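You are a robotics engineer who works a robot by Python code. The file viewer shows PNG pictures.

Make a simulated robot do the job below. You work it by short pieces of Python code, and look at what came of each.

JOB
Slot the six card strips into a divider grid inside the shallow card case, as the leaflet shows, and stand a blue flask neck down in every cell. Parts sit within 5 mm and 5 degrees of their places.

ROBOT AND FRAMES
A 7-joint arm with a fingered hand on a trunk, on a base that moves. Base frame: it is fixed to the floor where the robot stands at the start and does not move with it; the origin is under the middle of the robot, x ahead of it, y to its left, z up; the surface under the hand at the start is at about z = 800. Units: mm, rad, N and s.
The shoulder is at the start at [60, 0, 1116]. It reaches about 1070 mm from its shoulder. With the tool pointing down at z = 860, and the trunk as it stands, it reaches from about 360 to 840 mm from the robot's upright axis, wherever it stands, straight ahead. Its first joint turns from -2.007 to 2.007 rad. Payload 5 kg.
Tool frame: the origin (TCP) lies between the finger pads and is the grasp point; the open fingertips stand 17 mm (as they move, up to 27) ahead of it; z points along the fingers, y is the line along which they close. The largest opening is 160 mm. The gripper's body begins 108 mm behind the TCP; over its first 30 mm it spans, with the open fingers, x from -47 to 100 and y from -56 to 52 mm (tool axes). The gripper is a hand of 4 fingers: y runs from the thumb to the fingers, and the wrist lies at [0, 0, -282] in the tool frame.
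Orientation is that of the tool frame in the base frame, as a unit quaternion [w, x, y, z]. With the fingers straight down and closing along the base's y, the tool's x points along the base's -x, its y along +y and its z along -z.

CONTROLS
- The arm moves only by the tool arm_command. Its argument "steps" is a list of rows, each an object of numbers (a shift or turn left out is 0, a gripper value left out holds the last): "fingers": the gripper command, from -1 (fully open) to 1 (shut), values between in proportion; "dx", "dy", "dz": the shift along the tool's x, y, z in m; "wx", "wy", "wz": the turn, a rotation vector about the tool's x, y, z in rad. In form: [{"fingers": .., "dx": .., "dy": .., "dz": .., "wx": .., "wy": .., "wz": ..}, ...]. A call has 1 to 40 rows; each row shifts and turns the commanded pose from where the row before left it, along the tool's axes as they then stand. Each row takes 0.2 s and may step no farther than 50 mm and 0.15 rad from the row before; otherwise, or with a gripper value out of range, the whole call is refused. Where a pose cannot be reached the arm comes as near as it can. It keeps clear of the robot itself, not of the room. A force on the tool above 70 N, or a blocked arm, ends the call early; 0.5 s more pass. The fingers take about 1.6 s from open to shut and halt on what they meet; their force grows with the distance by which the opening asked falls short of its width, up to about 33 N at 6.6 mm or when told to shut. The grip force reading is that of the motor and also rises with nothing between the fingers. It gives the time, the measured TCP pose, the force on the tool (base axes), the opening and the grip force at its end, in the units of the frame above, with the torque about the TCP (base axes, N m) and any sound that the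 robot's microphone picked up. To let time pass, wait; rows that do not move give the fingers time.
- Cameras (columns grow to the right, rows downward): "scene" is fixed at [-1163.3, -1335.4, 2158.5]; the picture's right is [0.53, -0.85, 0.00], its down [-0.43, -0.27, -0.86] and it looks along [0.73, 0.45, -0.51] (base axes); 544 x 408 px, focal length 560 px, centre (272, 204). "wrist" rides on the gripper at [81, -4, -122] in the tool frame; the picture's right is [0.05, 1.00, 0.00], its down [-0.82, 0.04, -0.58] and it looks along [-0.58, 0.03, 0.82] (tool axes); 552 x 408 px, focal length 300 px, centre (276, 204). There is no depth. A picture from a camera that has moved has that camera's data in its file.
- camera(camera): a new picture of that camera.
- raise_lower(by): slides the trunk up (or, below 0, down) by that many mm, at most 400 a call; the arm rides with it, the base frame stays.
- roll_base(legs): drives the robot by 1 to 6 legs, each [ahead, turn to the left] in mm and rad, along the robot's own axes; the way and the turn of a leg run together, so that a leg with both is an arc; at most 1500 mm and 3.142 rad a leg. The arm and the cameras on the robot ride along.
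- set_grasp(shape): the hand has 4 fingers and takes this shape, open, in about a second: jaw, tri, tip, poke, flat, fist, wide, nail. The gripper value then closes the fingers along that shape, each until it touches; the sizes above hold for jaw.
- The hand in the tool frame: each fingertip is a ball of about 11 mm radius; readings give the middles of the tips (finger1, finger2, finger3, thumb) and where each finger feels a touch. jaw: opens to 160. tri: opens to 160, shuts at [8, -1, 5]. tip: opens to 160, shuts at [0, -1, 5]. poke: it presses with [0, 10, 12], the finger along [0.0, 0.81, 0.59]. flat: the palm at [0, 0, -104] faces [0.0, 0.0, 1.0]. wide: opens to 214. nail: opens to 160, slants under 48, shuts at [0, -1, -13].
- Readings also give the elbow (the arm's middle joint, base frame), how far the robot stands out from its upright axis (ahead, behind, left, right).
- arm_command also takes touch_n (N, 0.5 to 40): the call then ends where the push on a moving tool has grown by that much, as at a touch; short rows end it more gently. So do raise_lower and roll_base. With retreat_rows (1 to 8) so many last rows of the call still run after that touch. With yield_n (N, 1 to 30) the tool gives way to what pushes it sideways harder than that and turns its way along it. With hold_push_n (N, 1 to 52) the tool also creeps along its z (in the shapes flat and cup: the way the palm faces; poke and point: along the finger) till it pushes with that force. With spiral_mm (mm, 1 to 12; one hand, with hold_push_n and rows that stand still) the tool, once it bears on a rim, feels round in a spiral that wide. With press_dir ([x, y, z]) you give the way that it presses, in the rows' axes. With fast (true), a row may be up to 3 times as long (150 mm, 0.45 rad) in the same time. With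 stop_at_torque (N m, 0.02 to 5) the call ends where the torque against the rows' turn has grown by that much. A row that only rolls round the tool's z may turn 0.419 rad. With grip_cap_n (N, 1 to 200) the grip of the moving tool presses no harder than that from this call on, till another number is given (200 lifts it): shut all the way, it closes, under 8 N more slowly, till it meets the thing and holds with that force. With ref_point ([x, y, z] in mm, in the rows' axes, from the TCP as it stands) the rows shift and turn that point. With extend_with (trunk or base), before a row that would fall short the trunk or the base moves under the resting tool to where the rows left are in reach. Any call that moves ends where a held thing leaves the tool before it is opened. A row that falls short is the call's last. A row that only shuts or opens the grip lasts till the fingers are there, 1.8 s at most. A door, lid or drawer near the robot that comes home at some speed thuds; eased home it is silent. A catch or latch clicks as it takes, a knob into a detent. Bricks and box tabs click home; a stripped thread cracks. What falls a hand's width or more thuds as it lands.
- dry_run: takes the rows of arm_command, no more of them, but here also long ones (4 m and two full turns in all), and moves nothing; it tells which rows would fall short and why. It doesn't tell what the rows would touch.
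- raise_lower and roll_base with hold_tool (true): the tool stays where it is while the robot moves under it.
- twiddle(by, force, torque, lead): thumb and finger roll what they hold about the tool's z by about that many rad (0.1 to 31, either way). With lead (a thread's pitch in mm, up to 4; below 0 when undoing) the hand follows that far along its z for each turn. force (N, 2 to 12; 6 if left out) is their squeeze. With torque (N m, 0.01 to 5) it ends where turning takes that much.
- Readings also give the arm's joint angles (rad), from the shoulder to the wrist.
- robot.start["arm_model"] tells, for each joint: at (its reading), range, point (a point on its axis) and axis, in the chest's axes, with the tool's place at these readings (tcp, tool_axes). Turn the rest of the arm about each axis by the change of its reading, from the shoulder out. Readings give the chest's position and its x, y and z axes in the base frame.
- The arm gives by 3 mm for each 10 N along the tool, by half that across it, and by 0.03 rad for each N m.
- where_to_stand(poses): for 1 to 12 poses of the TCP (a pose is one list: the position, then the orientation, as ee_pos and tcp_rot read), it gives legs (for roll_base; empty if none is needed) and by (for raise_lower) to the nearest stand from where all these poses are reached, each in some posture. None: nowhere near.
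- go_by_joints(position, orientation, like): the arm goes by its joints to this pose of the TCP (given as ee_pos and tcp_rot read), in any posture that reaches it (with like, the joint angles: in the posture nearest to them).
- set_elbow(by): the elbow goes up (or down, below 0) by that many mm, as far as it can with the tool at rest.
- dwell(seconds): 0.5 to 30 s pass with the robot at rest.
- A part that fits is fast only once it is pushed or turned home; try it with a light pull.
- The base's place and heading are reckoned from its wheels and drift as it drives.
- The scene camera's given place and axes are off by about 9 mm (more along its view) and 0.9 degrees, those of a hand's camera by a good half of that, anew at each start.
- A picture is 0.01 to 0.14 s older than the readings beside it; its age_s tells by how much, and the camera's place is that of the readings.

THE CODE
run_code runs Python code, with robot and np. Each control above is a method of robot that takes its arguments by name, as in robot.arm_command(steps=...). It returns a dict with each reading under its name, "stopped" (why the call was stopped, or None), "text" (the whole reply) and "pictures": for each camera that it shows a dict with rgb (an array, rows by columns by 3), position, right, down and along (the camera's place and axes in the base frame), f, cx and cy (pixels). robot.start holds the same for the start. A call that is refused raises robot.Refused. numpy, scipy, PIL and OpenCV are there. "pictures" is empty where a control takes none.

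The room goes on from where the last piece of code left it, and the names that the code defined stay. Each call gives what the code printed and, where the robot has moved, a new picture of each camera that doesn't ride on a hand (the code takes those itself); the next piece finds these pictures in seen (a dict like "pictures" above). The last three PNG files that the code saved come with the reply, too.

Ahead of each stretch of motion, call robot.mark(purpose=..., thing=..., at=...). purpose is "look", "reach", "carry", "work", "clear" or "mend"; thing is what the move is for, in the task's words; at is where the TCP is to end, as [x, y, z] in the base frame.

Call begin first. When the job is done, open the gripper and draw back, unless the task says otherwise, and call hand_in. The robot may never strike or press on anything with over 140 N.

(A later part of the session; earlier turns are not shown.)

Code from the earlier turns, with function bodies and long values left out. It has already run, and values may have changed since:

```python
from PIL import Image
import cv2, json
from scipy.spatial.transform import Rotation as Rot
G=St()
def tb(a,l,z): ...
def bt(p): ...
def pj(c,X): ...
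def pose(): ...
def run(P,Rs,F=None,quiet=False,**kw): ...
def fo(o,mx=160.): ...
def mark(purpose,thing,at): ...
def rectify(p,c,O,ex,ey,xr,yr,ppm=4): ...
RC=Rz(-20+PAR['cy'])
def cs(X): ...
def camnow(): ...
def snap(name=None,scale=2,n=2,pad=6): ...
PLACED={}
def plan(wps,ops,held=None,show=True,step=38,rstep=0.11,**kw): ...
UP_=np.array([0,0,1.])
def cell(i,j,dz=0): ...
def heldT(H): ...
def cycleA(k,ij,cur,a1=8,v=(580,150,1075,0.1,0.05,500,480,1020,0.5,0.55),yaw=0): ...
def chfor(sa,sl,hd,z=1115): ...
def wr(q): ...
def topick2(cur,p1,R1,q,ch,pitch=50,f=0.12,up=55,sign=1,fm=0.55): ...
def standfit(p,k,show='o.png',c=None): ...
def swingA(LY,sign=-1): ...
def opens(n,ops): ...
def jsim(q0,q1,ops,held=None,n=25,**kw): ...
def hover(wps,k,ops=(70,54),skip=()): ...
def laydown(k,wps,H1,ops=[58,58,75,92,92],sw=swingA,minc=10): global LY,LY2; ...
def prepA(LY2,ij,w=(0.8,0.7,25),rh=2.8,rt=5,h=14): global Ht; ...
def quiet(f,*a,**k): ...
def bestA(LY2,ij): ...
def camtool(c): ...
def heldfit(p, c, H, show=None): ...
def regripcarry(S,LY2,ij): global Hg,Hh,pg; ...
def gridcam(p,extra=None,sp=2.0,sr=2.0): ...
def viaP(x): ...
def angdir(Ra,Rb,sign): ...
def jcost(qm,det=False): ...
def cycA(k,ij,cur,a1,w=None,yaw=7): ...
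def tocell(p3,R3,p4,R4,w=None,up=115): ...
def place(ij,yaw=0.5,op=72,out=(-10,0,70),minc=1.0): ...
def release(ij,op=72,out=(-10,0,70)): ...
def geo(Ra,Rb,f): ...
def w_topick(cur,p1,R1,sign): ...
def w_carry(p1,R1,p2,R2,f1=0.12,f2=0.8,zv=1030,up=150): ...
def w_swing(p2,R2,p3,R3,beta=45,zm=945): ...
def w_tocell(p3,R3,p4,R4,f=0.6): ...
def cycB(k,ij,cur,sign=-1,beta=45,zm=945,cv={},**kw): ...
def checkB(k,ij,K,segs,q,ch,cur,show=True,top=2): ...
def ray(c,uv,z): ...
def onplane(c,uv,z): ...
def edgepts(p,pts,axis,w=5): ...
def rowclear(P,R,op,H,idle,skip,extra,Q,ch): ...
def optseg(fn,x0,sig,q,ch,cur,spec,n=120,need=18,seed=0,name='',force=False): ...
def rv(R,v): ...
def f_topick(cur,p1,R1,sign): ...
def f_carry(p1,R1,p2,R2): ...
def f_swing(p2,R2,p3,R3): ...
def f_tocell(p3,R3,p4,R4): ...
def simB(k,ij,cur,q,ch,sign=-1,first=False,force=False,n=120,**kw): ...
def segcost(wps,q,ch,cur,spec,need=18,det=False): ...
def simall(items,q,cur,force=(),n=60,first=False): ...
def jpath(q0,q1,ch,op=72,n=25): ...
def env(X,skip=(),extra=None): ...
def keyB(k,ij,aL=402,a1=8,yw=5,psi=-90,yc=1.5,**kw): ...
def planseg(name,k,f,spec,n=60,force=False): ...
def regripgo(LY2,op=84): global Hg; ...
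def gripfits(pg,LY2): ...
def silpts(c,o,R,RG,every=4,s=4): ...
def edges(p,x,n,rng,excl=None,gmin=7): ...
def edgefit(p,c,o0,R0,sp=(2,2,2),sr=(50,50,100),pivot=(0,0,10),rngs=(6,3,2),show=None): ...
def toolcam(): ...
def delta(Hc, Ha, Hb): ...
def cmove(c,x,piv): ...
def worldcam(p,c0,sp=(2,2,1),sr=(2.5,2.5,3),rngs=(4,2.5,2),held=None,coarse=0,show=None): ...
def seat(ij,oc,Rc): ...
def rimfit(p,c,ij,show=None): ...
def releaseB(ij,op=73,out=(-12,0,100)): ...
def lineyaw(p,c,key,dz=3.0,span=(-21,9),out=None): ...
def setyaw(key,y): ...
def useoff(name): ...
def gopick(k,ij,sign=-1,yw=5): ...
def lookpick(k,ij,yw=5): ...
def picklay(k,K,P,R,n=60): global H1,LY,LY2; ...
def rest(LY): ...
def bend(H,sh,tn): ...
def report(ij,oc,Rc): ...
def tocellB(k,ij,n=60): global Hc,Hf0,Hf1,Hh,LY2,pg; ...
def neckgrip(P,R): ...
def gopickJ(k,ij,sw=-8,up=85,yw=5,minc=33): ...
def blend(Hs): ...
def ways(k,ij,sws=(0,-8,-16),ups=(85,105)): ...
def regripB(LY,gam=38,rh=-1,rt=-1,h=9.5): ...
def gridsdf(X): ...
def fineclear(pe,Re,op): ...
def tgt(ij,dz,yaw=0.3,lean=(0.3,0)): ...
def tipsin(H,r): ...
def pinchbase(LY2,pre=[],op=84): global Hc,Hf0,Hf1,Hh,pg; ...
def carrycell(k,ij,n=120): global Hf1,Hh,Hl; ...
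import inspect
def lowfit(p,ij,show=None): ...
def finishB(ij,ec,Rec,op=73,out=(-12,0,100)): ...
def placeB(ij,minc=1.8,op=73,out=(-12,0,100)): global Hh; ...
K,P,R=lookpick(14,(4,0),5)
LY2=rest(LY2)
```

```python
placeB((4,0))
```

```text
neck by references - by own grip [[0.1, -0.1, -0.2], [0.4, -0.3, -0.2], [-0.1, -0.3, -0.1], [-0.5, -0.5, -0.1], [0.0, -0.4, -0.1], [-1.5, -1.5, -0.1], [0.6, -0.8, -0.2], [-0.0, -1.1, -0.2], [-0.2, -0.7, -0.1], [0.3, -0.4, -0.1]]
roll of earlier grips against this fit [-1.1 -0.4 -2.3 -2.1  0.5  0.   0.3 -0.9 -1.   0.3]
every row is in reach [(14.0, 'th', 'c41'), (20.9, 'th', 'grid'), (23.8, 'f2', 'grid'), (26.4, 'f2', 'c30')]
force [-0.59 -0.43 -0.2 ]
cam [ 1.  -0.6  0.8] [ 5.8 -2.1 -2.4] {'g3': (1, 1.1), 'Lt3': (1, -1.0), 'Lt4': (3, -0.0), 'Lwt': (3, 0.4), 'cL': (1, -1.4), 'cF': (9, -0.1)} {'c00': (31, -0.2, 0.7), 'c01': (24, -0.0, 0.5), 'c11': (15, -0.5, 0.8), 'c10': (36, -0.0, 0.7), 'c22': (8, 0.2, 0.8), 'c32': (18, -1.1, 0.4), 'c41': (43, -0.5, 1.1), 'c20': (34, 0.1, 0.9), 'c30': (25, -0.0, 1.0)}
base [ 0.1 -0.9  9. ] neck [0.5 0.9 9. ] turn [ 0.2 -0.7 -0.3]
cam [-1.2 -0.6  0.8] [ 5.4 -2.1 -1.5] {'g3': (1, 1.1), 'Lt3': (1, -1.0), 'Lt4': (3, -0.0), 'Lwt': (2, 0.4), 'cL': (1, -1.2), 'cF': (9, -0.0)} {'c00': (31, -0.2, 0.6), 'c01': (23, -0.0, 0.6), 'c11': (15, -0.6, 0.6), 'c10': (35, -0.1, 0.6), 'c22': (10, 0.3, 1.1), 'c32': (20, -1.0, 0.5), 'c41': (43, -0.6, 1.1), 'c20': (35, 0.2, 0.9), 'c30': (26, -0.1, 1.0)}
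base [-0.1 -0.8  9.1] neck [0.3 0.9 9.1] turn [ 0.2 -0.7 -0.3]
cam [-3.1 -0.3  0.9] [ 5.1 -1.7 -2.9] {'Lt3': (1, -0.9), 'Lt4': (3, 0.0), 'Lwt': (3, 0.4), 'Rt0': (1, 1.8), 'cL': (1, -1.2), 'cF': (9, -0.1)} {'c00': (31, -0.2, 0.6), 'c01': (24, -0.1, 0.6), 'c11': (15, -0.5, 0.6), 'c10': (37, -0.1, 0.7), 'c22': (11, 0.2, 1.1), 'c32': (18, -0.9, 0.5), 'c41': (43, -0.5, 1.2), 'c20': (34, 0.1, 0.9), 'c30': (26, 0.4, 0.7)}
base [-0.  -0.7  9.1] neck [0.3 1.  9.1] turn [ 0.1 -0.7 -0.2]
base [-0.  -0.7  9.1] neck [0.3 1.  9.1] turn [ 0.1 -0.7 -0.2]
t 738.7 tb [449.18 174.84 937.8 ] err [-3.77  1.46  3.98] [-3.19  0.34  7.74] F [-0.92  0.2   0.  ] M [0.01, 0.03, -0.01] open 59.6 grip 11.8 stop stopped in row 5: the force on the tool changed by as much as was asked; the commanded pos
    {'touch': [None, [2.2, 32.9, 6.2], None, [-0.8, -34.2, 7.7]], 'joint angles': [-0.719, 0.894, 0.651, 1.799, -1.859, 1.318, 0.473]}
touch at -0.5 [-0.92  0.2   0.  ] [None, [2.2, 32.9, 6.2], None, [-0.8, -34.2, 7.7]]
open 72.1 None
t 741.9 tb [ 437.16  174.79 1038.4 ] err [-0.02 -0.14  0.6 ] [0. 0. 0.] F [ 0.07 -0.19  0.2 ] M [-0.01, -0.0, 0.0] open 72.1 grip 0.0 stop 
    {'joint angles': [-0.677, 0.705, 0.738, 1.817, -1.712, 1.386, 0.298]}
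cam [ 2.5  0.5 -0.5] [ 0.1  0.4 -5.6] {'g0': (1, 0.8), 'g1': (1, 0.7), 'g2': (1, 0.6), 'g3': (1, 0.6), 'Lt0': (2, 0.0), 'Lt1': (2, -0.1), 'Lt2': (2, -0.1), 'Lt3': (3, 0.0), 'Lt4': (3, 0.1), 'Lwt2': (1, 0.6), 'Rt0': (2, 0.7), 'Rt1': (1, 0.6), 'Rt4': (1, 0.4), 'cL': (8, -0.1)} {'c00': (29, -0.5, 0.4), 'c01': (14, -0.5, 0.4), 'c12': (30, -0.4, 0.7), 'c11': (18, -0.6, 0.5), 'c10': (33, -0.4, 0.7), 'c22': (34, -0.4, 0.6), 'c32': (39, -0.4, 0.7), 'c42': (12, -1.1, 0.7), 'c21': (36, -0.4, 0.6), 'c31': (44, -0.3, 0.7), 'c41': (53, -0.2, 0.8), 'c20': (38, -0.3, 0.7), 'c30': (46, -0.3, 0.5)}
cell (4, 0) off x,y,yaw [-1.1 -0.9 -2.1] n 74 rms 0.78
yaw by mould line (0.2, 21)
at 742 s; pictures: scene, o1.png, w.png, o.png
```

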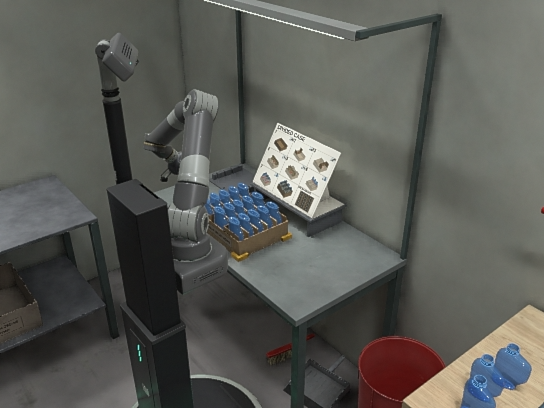

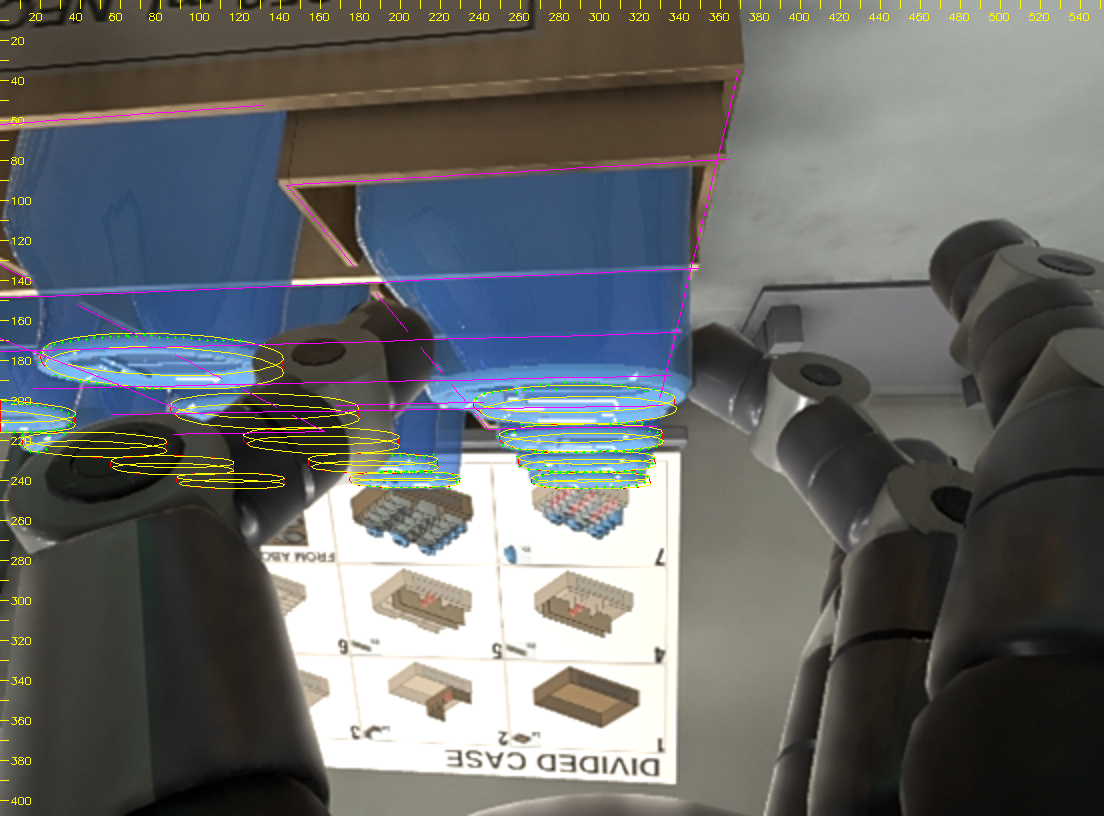

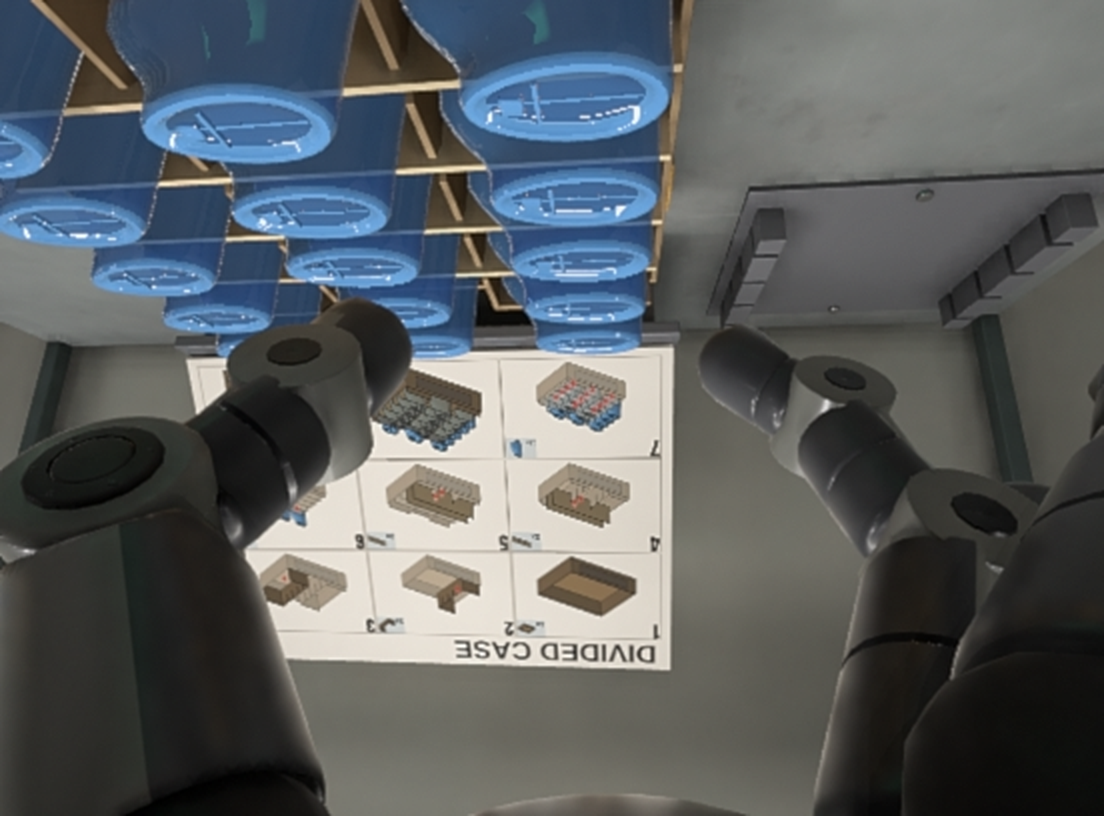

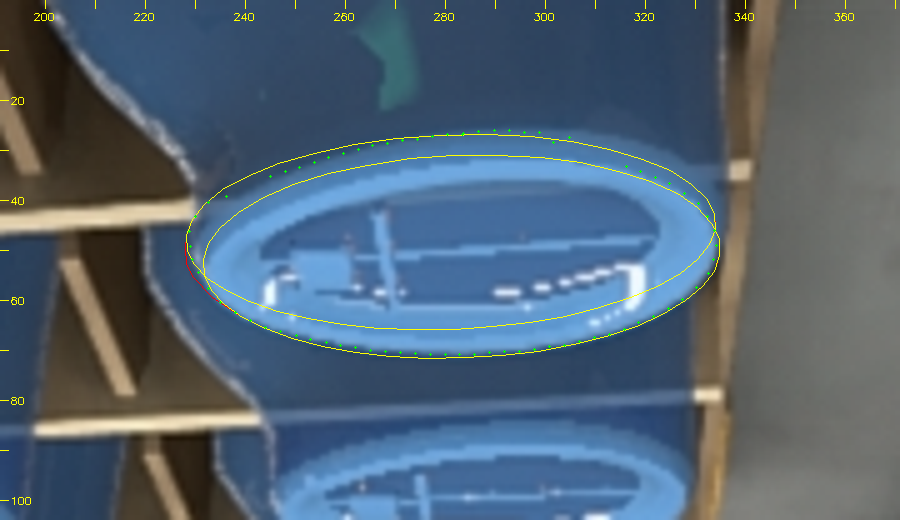

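```python
e,Re=pose(); ax=RC[:,1]
Rt=Rot.from_rotvec(ax*np.radians(30)).as_matrix()@Re
if Rt[2,2]>Re[2,2]: Rt=Rot.from_rotvec(-ax*np.radians(30)).as_matrix()@Re
pt=tb(425,100,1160); print(bt(Re[:,2]),bt(Rt[:,2]))
P,R,ok,cl=plan([(pt,Rt)],[72,160],step=25,rstep=0.08); assert ok and cl[0][0]>40
mark('clear','blue flask',pt); r=run(P,R,[float(v) for v in np.linspace(fo(80),-1,len(P))]); 
p=snap('w.png'); c=worldcam(p,camnow(),sp=(3,3,2),coarse=5,show='o.png'); print(r['opening'])
```

```text
[ 0.61 -0.07 -0.79] [ 0.14 -0.07 -0.99]
8 rows; every row is in reach | q [-0.16  0.51  1.07  1.71 -1.06  1.48 -0.45] margin 0.74 [(90.8, 'f2', 'c40', 0), (92.3, 'f1', 'c40', 0), (93.4, 'th', 'c40', 0), (94.2, 'th', 'c41', 0)]
t 744.0 tb [ 425.87  100.63 1159.3 ] err [ 0.87  0.63 -0.7 ] [  2.63  -4.46 -10.11] F [-0.11  0.6  -0.2 ] M [-0.01, -0.01, 0.01] open 160.1 grip 0.0 stop 
    {'joint angles': [-0.157, 0.506, 1.075, 1.717, -1.059, 1.478, -0.44]}
cam [ 2.2  1.1 -0.7] [ 1.5  1.8 -6. ] {'g0': (2, 0.3), 'g1': (2, 0.2), 'g2': (2, 0.0), 'g3': (2, -0.1), 'Lt0': (2, -0.0), 'Lt1': (2, 0.1), 'Lt2': (2, 0.1), 'Lt3': (2, 0.2), 'Lt4': (3, 0.1), 'Lwt': (2, 0.2), 'Lwt2': (1, 0.1), 'Rt0': (2, 0.2), 'Rt1': (2, 0.1), 'Rt2': (2, 0.0), 'Rt3': (1, 0.1), 'Rt4': (1, -0.0), 'Rwt': (1, 0.1), 'Rwt2': (4, -0.1), 'cL': (4, 0.2), 'cR': (4, -0.0), 'cF': (5, -0.4)} {'c00': (25, -0.3, 0.5), 'c01': (24, -0.2, 0.4), 'c02': (23, -0.1, 0.5), 'c12': (25, -0.3, 0.4), 'c11': (26, -0.3, 0.3), 'c10': (27, -0.4, 0.3), 'c22': (27, -0.3, 0.3), 'c32': (30, -0.5, 0.4), 'c42': (33, -0.4, 0.6), 'c21': (29, -0.4, 0.3), 'c31': (31, -0.6, 0.3), 'c41': (35, -0.5, 0.5), 'c20': (30, -0.4, 0.3), 'c30': (33, -0.6, 0.6), 'c40': (38, -0.4, 0.9)}
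160.1
at 744 s; pictures: scene, w.png, o.png
```

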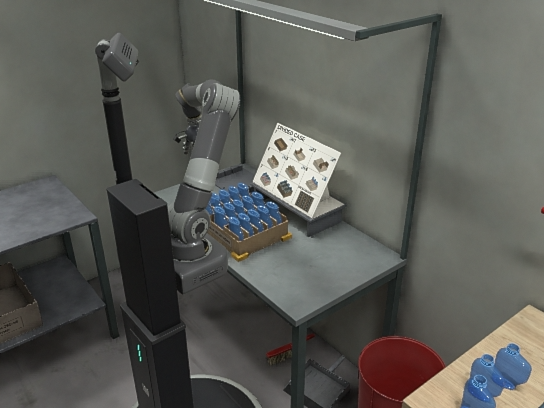

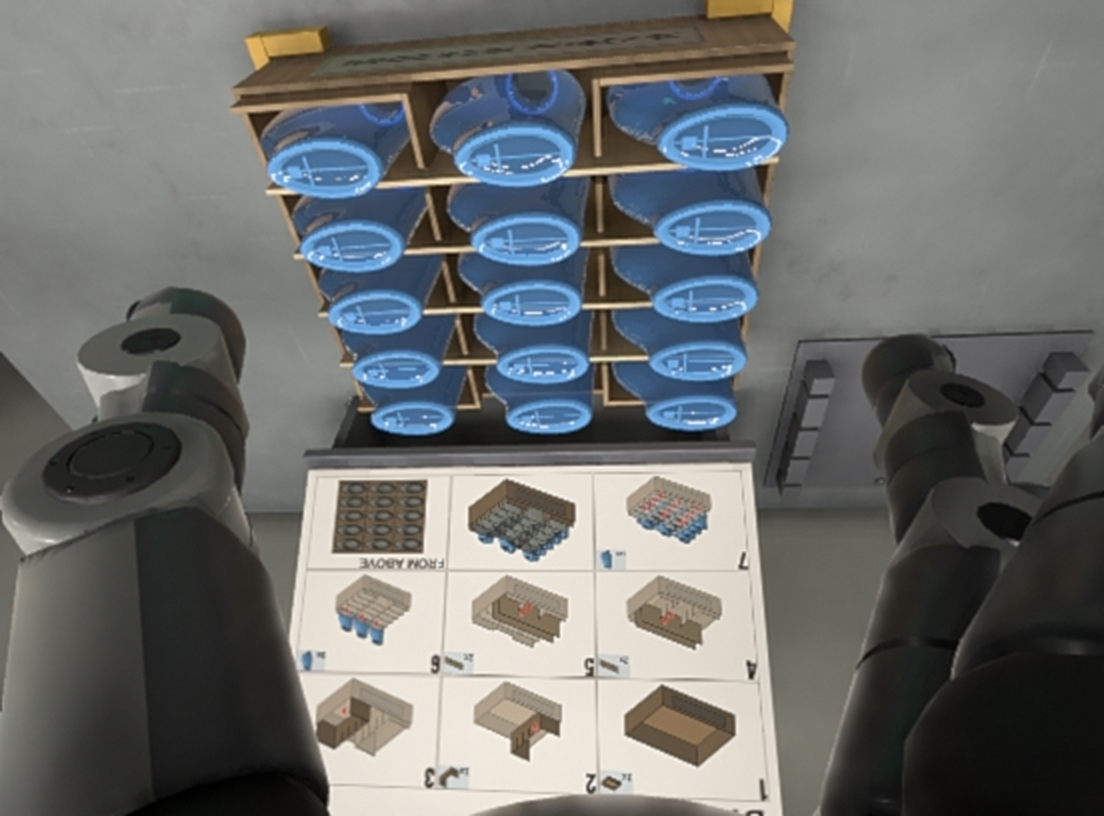

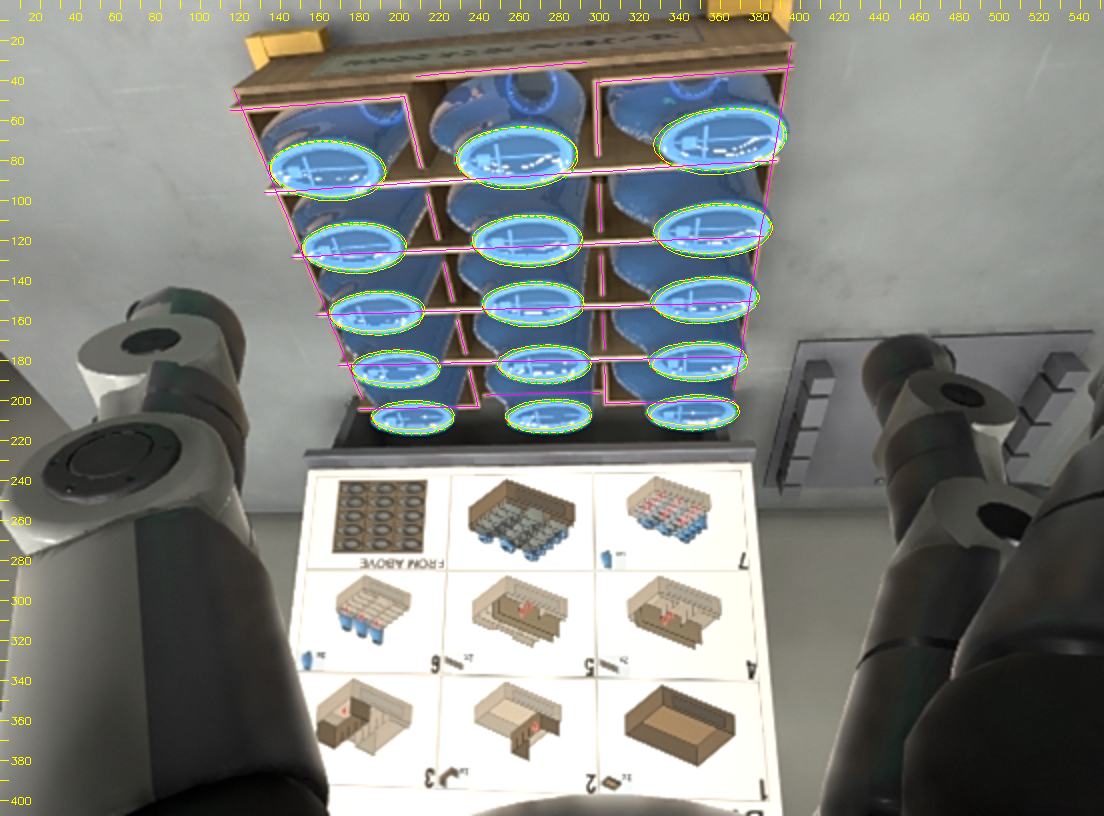

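```python
ims=[robot.camera(camera='wrist')['pictures']['wrist']['rgb'].astype(np.float32) for _ in range(6)]
p=snap('w.png'); p['rgb']=np.clip(np.mean(ims+[p['rgb'].astype(np.float32)],0),0,255).astype(np.uint8)
c=worldcam(p,c,sp=(3,3,2))
for i in range(5):
    for j in range(3):
        key='c%d%d'%(i,j); old=(cs(PLACED[key][0])-cs(cell(i,j)))[:2].round(1)
        try:
            o,Rf=rimfit(p,c,(i,j),'t.png'); print('    earlier',old,'line yaw',lineyaw(p,c,key))
        except Exception as e: print(key,'err',e)
# view from above at the height of the flask bottoms
xs=np.arange(-140,140,0.3); ys=np.arange(-190,190,0.3); c00=cell(2,1); 
X=c00[None,None,:]+(-xs[:,None,None])*RC[:,0][None,None,:]+(-(ys[None,:,None]))*RC[:,1][None,None,:]
uv=pj(c,X.reshape(-1,3)).reshape(len(xs),len(ys),2).astype(np.float32)-0.5
a=cv2.remap(p['rgb'],uv[...,0],uv[...,1],cv2.INTER_CUBIC)
for i in range(5):
    for j in range(3):
        d=RC.T@(cell(i,j)-c00); u=int((-d[1]+190)/0.3); v=int((-d[0]+140)/0.3); cv2.line(a,(u-110,v),(u+110,v),(255,255,0),1); cv2.line(a,(u,v-60),(u,v+60),(255,255,0),1)
Image.fromarray(a).save('o.png')
Image.fromarray(p['rgb'][225:295,150:230][::-1,::-1]).resize((960,840),Image.LANCZOS).save('o1.png')
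```

```text
cam [0.4 0.1 0.3] [-0.   1.1 -0.5] {'g0': (2, 0.3), 'g1': (2, 0.2), 'g2': (2, -0.0), 'g3': (2, -0.1), 'Lt0': (2, 0.0), 'Lt1': (2, 0.0), 'Lt2': (2, 0.1), 'Lt3': (2, 0.2), 'Lt4': (3, 0.1), 'Lwt': (2, 0.1), 'Lwt2': (1, 0.1), 'Rt0': (2, 0.1), 'Rt1': (2, 0.1), 'Rt2': (2, 0.0), 'Rt3': (1, -0.0), 'Rt4': (2, 0.0), 'Rwt': (1, 0.0), 'Rwt2': (4, -0.1), 'cL': (4, 0.2), 'cR': (4, -0.0), 'cF': (5, -0.5)} {'c00': (25, -0.3, 0.5), 'c01': (24, -0.2, 0.4), 'c02': (23, -0.2, 0.5), 'c12': (25, -0.3, 0.5), 'c11': (26, -0.3, 0.3), 'c10': (27, -0.4, 0.3), 'c22': (27, -0.3, 0.3), 'c32': (30, -0.5, 0.4), 'c42': (33, -0.3, 0.6), 'c21': (29, -0.4, 0.3), 'c31': (31, -0.7, 0.4), 'c41': (35, -0.5, 0.5), 'c20': (30, -0.4, 0.3), 'c30': (33, -0.6, 0.6), 'c40': (37, -0.4, 0.8)}
cell (0, 0) off x,y,yaw [ 2.7 -0.8  1.2] n 33 rms 0.27
    earlier [0. 0.] line yaw (-2.0, 6)
cell (0, 1) off x,y,yaw [ 3.6 -1.1  4.4] n 32 rms 0.21
    earlier [ 2.6 -1.3] line yaw (4.5, 4)
cell (0, 2) off x,y,yaw [ 1.9 -0.6  4.1] n 30 rms 0.21
    earlier [ 0.2 -0.1] line yaw (4.2, 3)
cell (1, 0) off x,y,yaw [ 1.5 -0.4 -0.1] n 36 rms 0.31
    earlier [ 1.4 -0.1] line yaw (-2.2, 11)
cell (1, 1) off x,y,yaw [ 0.3 -0.6  2. ] n 35 rms 0.25
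    earlier [-0.2  0.3] line yaw (2.8, 4)
cell (1, 2) off x,y,yaw [ 0.9 -0.2  4.9] n 33 rms 0.25
    earlier [-0.4 -0.2] line yaw (-1.0, 5)
cell (2, 0) off x,y,yaw [-0.1  0.   0.6] n 40 rms 0.29
    earlier [-0.1 -0.1] line yaw (1.0, 6)
cell (2, 1) off x,y,yaw [-2.1 -2.9  0.2] n 38 rms 0.24
    earlier [-2.2 -2. ] line yaw (-2.0, 7)
cell (2, 2) off x,y,yaw [ 0.1 -1.4  5.3] n 36 rms 0.22
    earlier [-0.3 -0.2] line yaw (2.5, 9)
cell (3, 0) off x,y,yaw [-0.2  0.3 -0.5] n 44 rms 0.3
    earlier [0.8 0.4] line yaw (-1.5, 10)
cell (3, 1) off x,y,yaw [ 1.2 -1.2  0.1] n 42 rms 0.25
    earlier [ 1.4 -0.6] line yaw (0.5, 11)
cell (3, 2) off x,y,yaw [-0.1 -1.3  3.4] n 39 rms 0.29
    earlier [-0.1 -0.1] line yaw (1.8, 12)
cell (4, 0) off x,y,yaw [-1.5  0.9  2.8] n 50 rms 0.59
    earlier [-1.1 -0.9] line yaw (-0.2, 13)
cell (4, 1) off x,y,yaw [ 0.4 -1.6  1.8] n 46 rms 0.55
    earlier [ 0.7 -0.9] line yaw (-0.8, 14)
cell (4, 2) off x,y,yaw [ 0.4 -1.7  0.7] n 44 rms 0.46
    earlier [ 0.7 -0. ] line yaw (-0.8, 16)
at 744 s; pictures: t.png, o.png, o1.png
```

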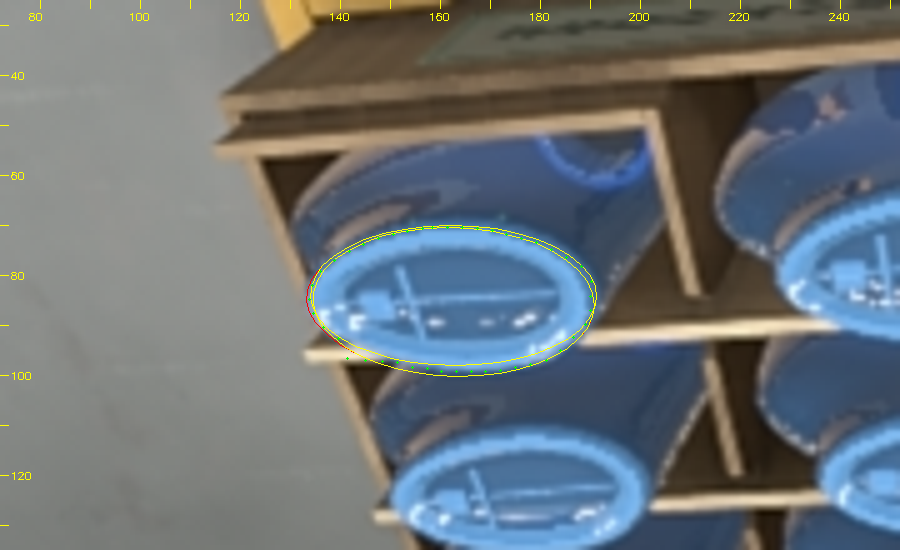

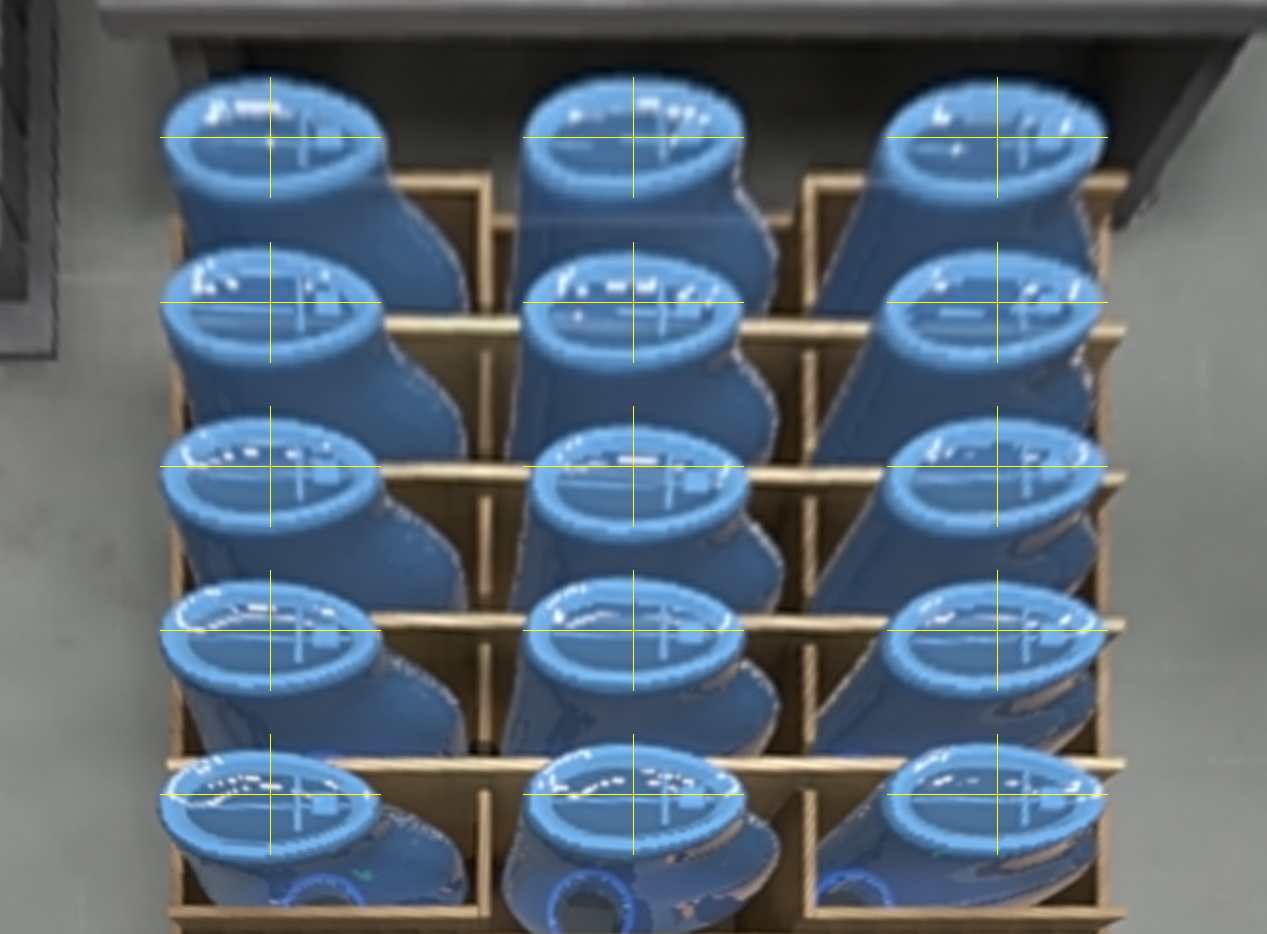

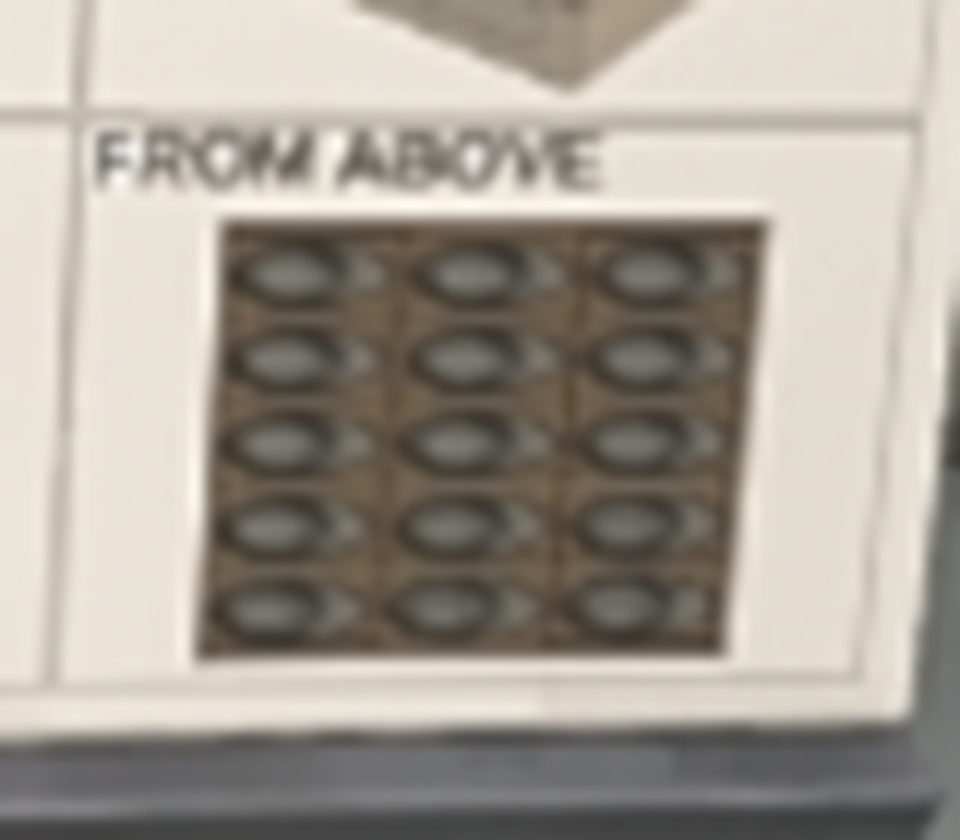

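```python
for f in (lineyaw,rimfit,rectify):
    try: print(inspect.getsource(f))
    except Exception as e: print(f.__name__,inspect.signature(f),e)
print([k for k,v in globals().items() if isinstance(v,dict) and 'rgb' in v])
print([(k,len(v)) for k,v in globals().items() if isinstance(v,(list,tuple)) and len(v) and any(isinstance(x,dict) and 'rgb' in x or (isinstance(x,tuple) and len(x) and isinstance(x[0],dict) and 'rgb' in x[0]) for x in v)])
pF,cF_=p,c
def top(p,c,ij,dz=0,s=0.1,w=42,h=26):
    o=PLACED['c%d%d'%ij][0]+UP_*dz; xs=np.arange(-h,h,s); ys=np.arange(-w,w,s)
    X=o+(-xs[:,None,None])*RC[:,0]+(-ys[None,:,None])*RC[:,1]
    uv=pj(c,X.reshape(-1,3)).reshape(len(xs),len(ys),2).astype(np.float32)-0.5
    return cv2.remap(p['rgb'],uv[...,0],uv[...,1],cv2.INTER_CUBIC)
pl,cl_=G.lastpc
a=np.vstack([np.hstack([top(pl,cl_,(4,0)),top(pl,cl_,(4,1))]),np.hstack([top(pF,cF_,(4,0)),top(pF,cF_,(4,1))])])
for y in (260,780): cv2.line(a,(0,y),(1680,y),(255,255,0),1)
Image.fromarray(a).save('o.png')
```

```text
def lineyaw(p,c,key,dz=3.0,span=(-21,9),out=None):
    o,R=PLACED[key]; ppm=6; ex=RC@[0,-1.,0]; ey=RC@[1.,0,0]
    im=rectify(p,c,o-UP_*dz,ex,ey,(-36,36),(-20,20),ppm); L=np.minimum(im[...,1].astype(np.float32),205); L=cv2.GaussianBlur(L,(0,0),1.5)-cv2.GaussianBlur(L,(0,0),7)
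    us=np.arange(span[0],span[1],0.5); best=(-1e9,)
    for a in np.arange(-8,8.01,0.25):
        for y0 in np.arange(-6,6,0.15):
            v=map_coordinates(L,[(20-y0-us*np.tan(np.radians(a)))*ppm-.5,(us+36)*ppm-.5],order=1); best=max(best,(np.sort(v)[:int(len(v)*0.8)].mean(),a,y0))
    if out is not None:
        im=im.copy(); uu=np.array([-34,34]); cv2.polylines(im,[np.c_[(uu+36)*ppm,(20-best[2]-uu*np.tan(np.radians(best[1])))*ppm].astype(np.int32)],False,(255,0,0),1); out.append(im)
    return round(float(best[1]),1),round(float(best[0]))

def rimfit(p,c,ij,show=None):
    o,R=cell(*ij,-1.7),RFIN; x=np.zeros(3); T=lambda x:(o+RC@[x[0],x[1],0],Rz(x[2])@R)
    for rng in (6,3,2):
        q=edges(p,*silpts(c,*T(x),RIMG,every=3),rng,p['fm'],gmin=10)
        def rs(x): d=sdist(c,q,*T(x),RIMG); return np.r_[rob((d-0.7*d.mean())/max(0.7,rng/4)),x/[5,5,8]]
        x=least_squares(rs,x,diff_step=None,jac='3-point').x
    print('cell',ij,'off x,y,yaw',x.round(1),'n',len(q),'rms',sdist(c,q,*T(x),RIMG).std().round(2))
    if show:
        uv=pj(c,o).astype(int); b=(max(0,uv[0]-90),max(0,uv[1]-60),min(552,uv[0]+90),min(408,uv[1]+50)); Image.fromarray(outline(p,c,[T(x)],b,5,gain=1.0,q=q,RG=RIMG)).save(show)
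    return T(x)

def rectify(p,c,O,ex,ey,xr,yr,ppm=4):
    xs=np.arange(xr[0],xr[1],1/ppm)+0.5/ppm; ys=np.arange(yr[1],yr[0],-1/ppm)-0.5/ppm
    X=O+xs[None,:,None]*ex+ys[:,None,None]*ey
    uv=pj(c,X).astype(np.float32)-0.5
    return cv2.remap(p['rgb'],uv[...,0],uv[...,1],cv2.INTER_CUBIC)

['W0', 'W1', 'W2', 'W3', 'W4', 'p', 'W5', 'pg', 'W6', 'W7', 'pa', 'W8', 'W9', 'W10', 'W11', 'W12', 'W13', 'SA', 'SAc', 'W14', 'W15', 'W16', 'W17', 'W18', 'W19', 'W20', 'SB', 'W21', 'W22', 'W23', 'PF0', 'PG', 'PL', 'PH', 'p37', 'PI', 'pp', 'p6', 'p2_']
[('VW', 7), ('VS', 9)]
at 744 s; pictures: o.png
```

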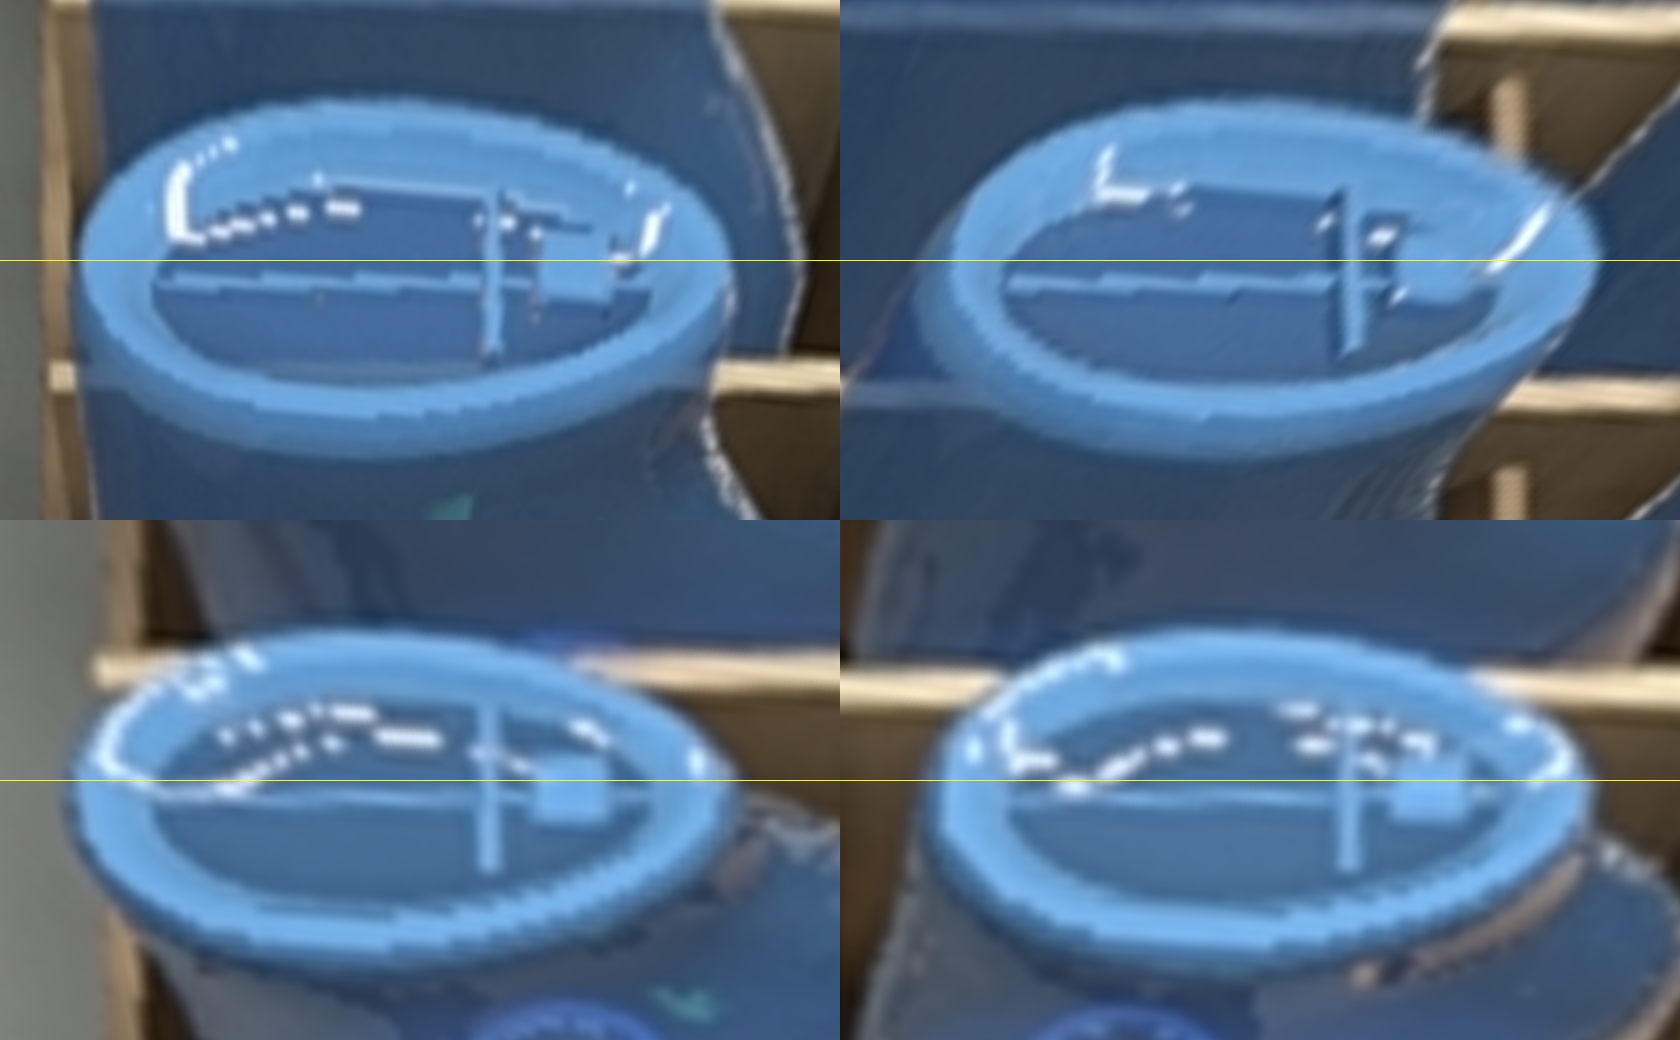

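```python
from scipy import ndimage as ni
LINE={'c00':0.2,'c01':3.6,'c02':3.0,'c12':2.9,'c11':1.0,'c10':-0.8,'c22':3.8,'c32':2.0,'c42':-1.2,'c21':-0.5,'c31':-0.8,'c41':0.5,'c20':0.5,'c30':-1.0,'c40':0.2}
print('camera in case coords',cs(cF_[0])-cs(cell(2,1)))
rows=[]
for i in range(5):
    ims=[]
    for j in range(3):
        im=top(pF,cF_,(i,j),dz=-1.5,s=0.2).astype(np.float32); B=im[...,2]; res=[]
        for th in (175,195,210):
            m=(B>th)&((im[...,2]-im[...,0]>25)|(im.min(2)>200)); m=ni.binary_opening(m,iterations=2)
            lab,n=ni.label(m); k=np.argmax(ni.sum(m,lab,range(1,n+1)))+1; ys,xs=np.nonzero(lab==k)
            hull=cv2.convexHull(np.c_[xs,ys].astype(np.int32)); M=cv2.moments(hull)
            res.append(round(-np.degrees(0.5*np.arctan2(2*M['mu11'],M['mu20']-M['mu02'])),1))
            if th==195: v=im.astype(np.uint8).copy(); cv2.polylines(v,[hull],True,(255,0,0),1); ims.append(v)
        print((i,j),res,'line',LINE['c%d%d'%(i,j)],'diff',round(np.mean(res)-LINE['c%d%d'%(i,j)],1))
    rows.append(np.hstack(ims))
Image.fromarray(np.vstack(rows)).save('o.png')
```

```text
camera in case coords [-223.39   49.51  327.13]
(0, 0) [np.float64(-1.1), np.float64(-0.8), np.float64(-0.4)] line 0.2 diff -1.0
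(0, 1) [np.float64(4.0), np.float64(3.4), np.float64(3.3)] line 3.6 diff -0.0
(0, 2) [np.float64(4.4), np.float64(3.6), np.float64(3.1)] line 3.0 diff 0.7
(1, 0) [np.float64(-1.7), np.float64(-1.3), np.float64(-1.0)] line -0.8 diff -0.5
(1, 1) [np.float64(1.4), np.float64(1.1), np.float64(1.0)] line 1.0 diff 0.2
(1, 2) [np.float64(4.5), np.float64(3.8), np.float64(3.4)] line 2.9 diff 1.0
(2, 0) [np.float64(0.1), np.float64(0.6), np.float64(0.8)] line 0.5 diff 0.0
(2, 1) [np.float64(0.0), np.float64(-0.0), np.float64(-0.0)] line -0.5 diff 0.5
(2, 2) [np.float64(5.2), np.float64(4.6), np.float64(4.4)] line 3.8 diff 0.9
(3, 0) [np.float64(-1.3), np.float64(-1.0), np.float64(-0.9)] line -1.0 diff -0.1
(3, 1) [np.float64(-0.5), np.float64(-0.6), np.float64(-0.6)] line -0.8 diff 0.2
(3, 2) [np.float64(2.9), np.float64(2.6), np.float64(2.4)] line 2.0 diff 0.6
(4, 0) [np.float64(0.1), np.float64(0.2), np.float64(-0.2)] line 0.2 diff -0.2
(4, 1) [np.float64(1.2), np.float64(1.3), np.float64(1.1)] line 0.5 diff 0.7
(4, 2) [np.float64(-0.3), np.float64(-0.4), np.float64(-0.6)] line -1.2 diff 0.8
at 744 s; pictures: o.png
```

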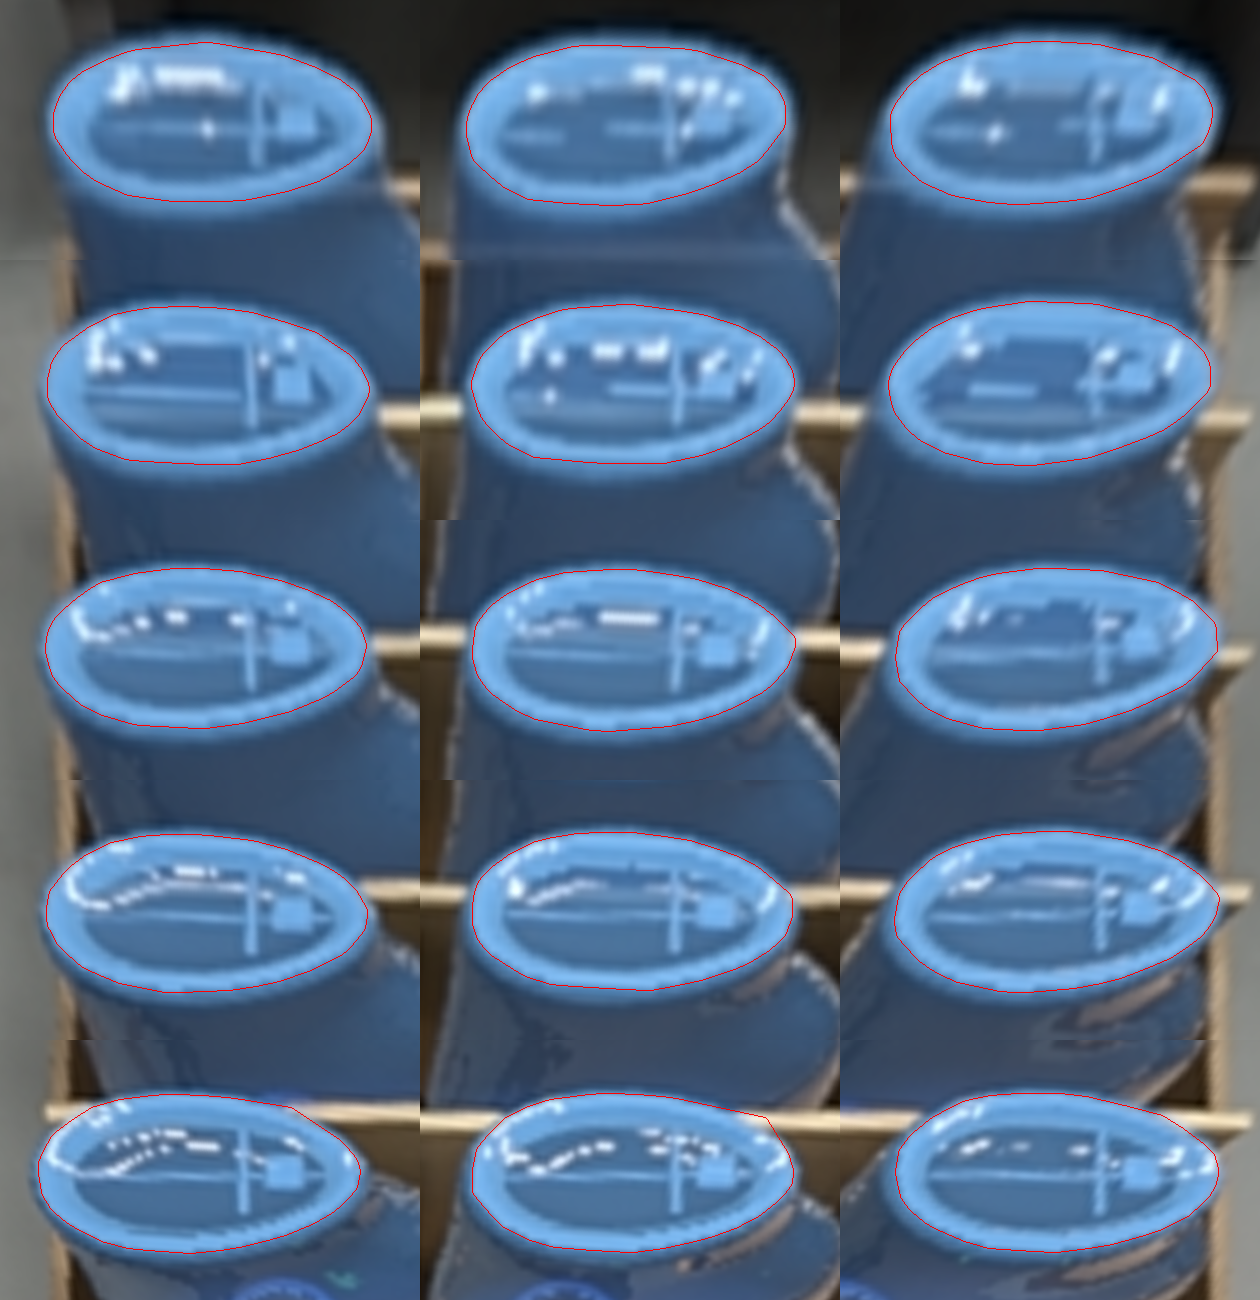

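Request:
hand_in()

```text
Handed in.
```

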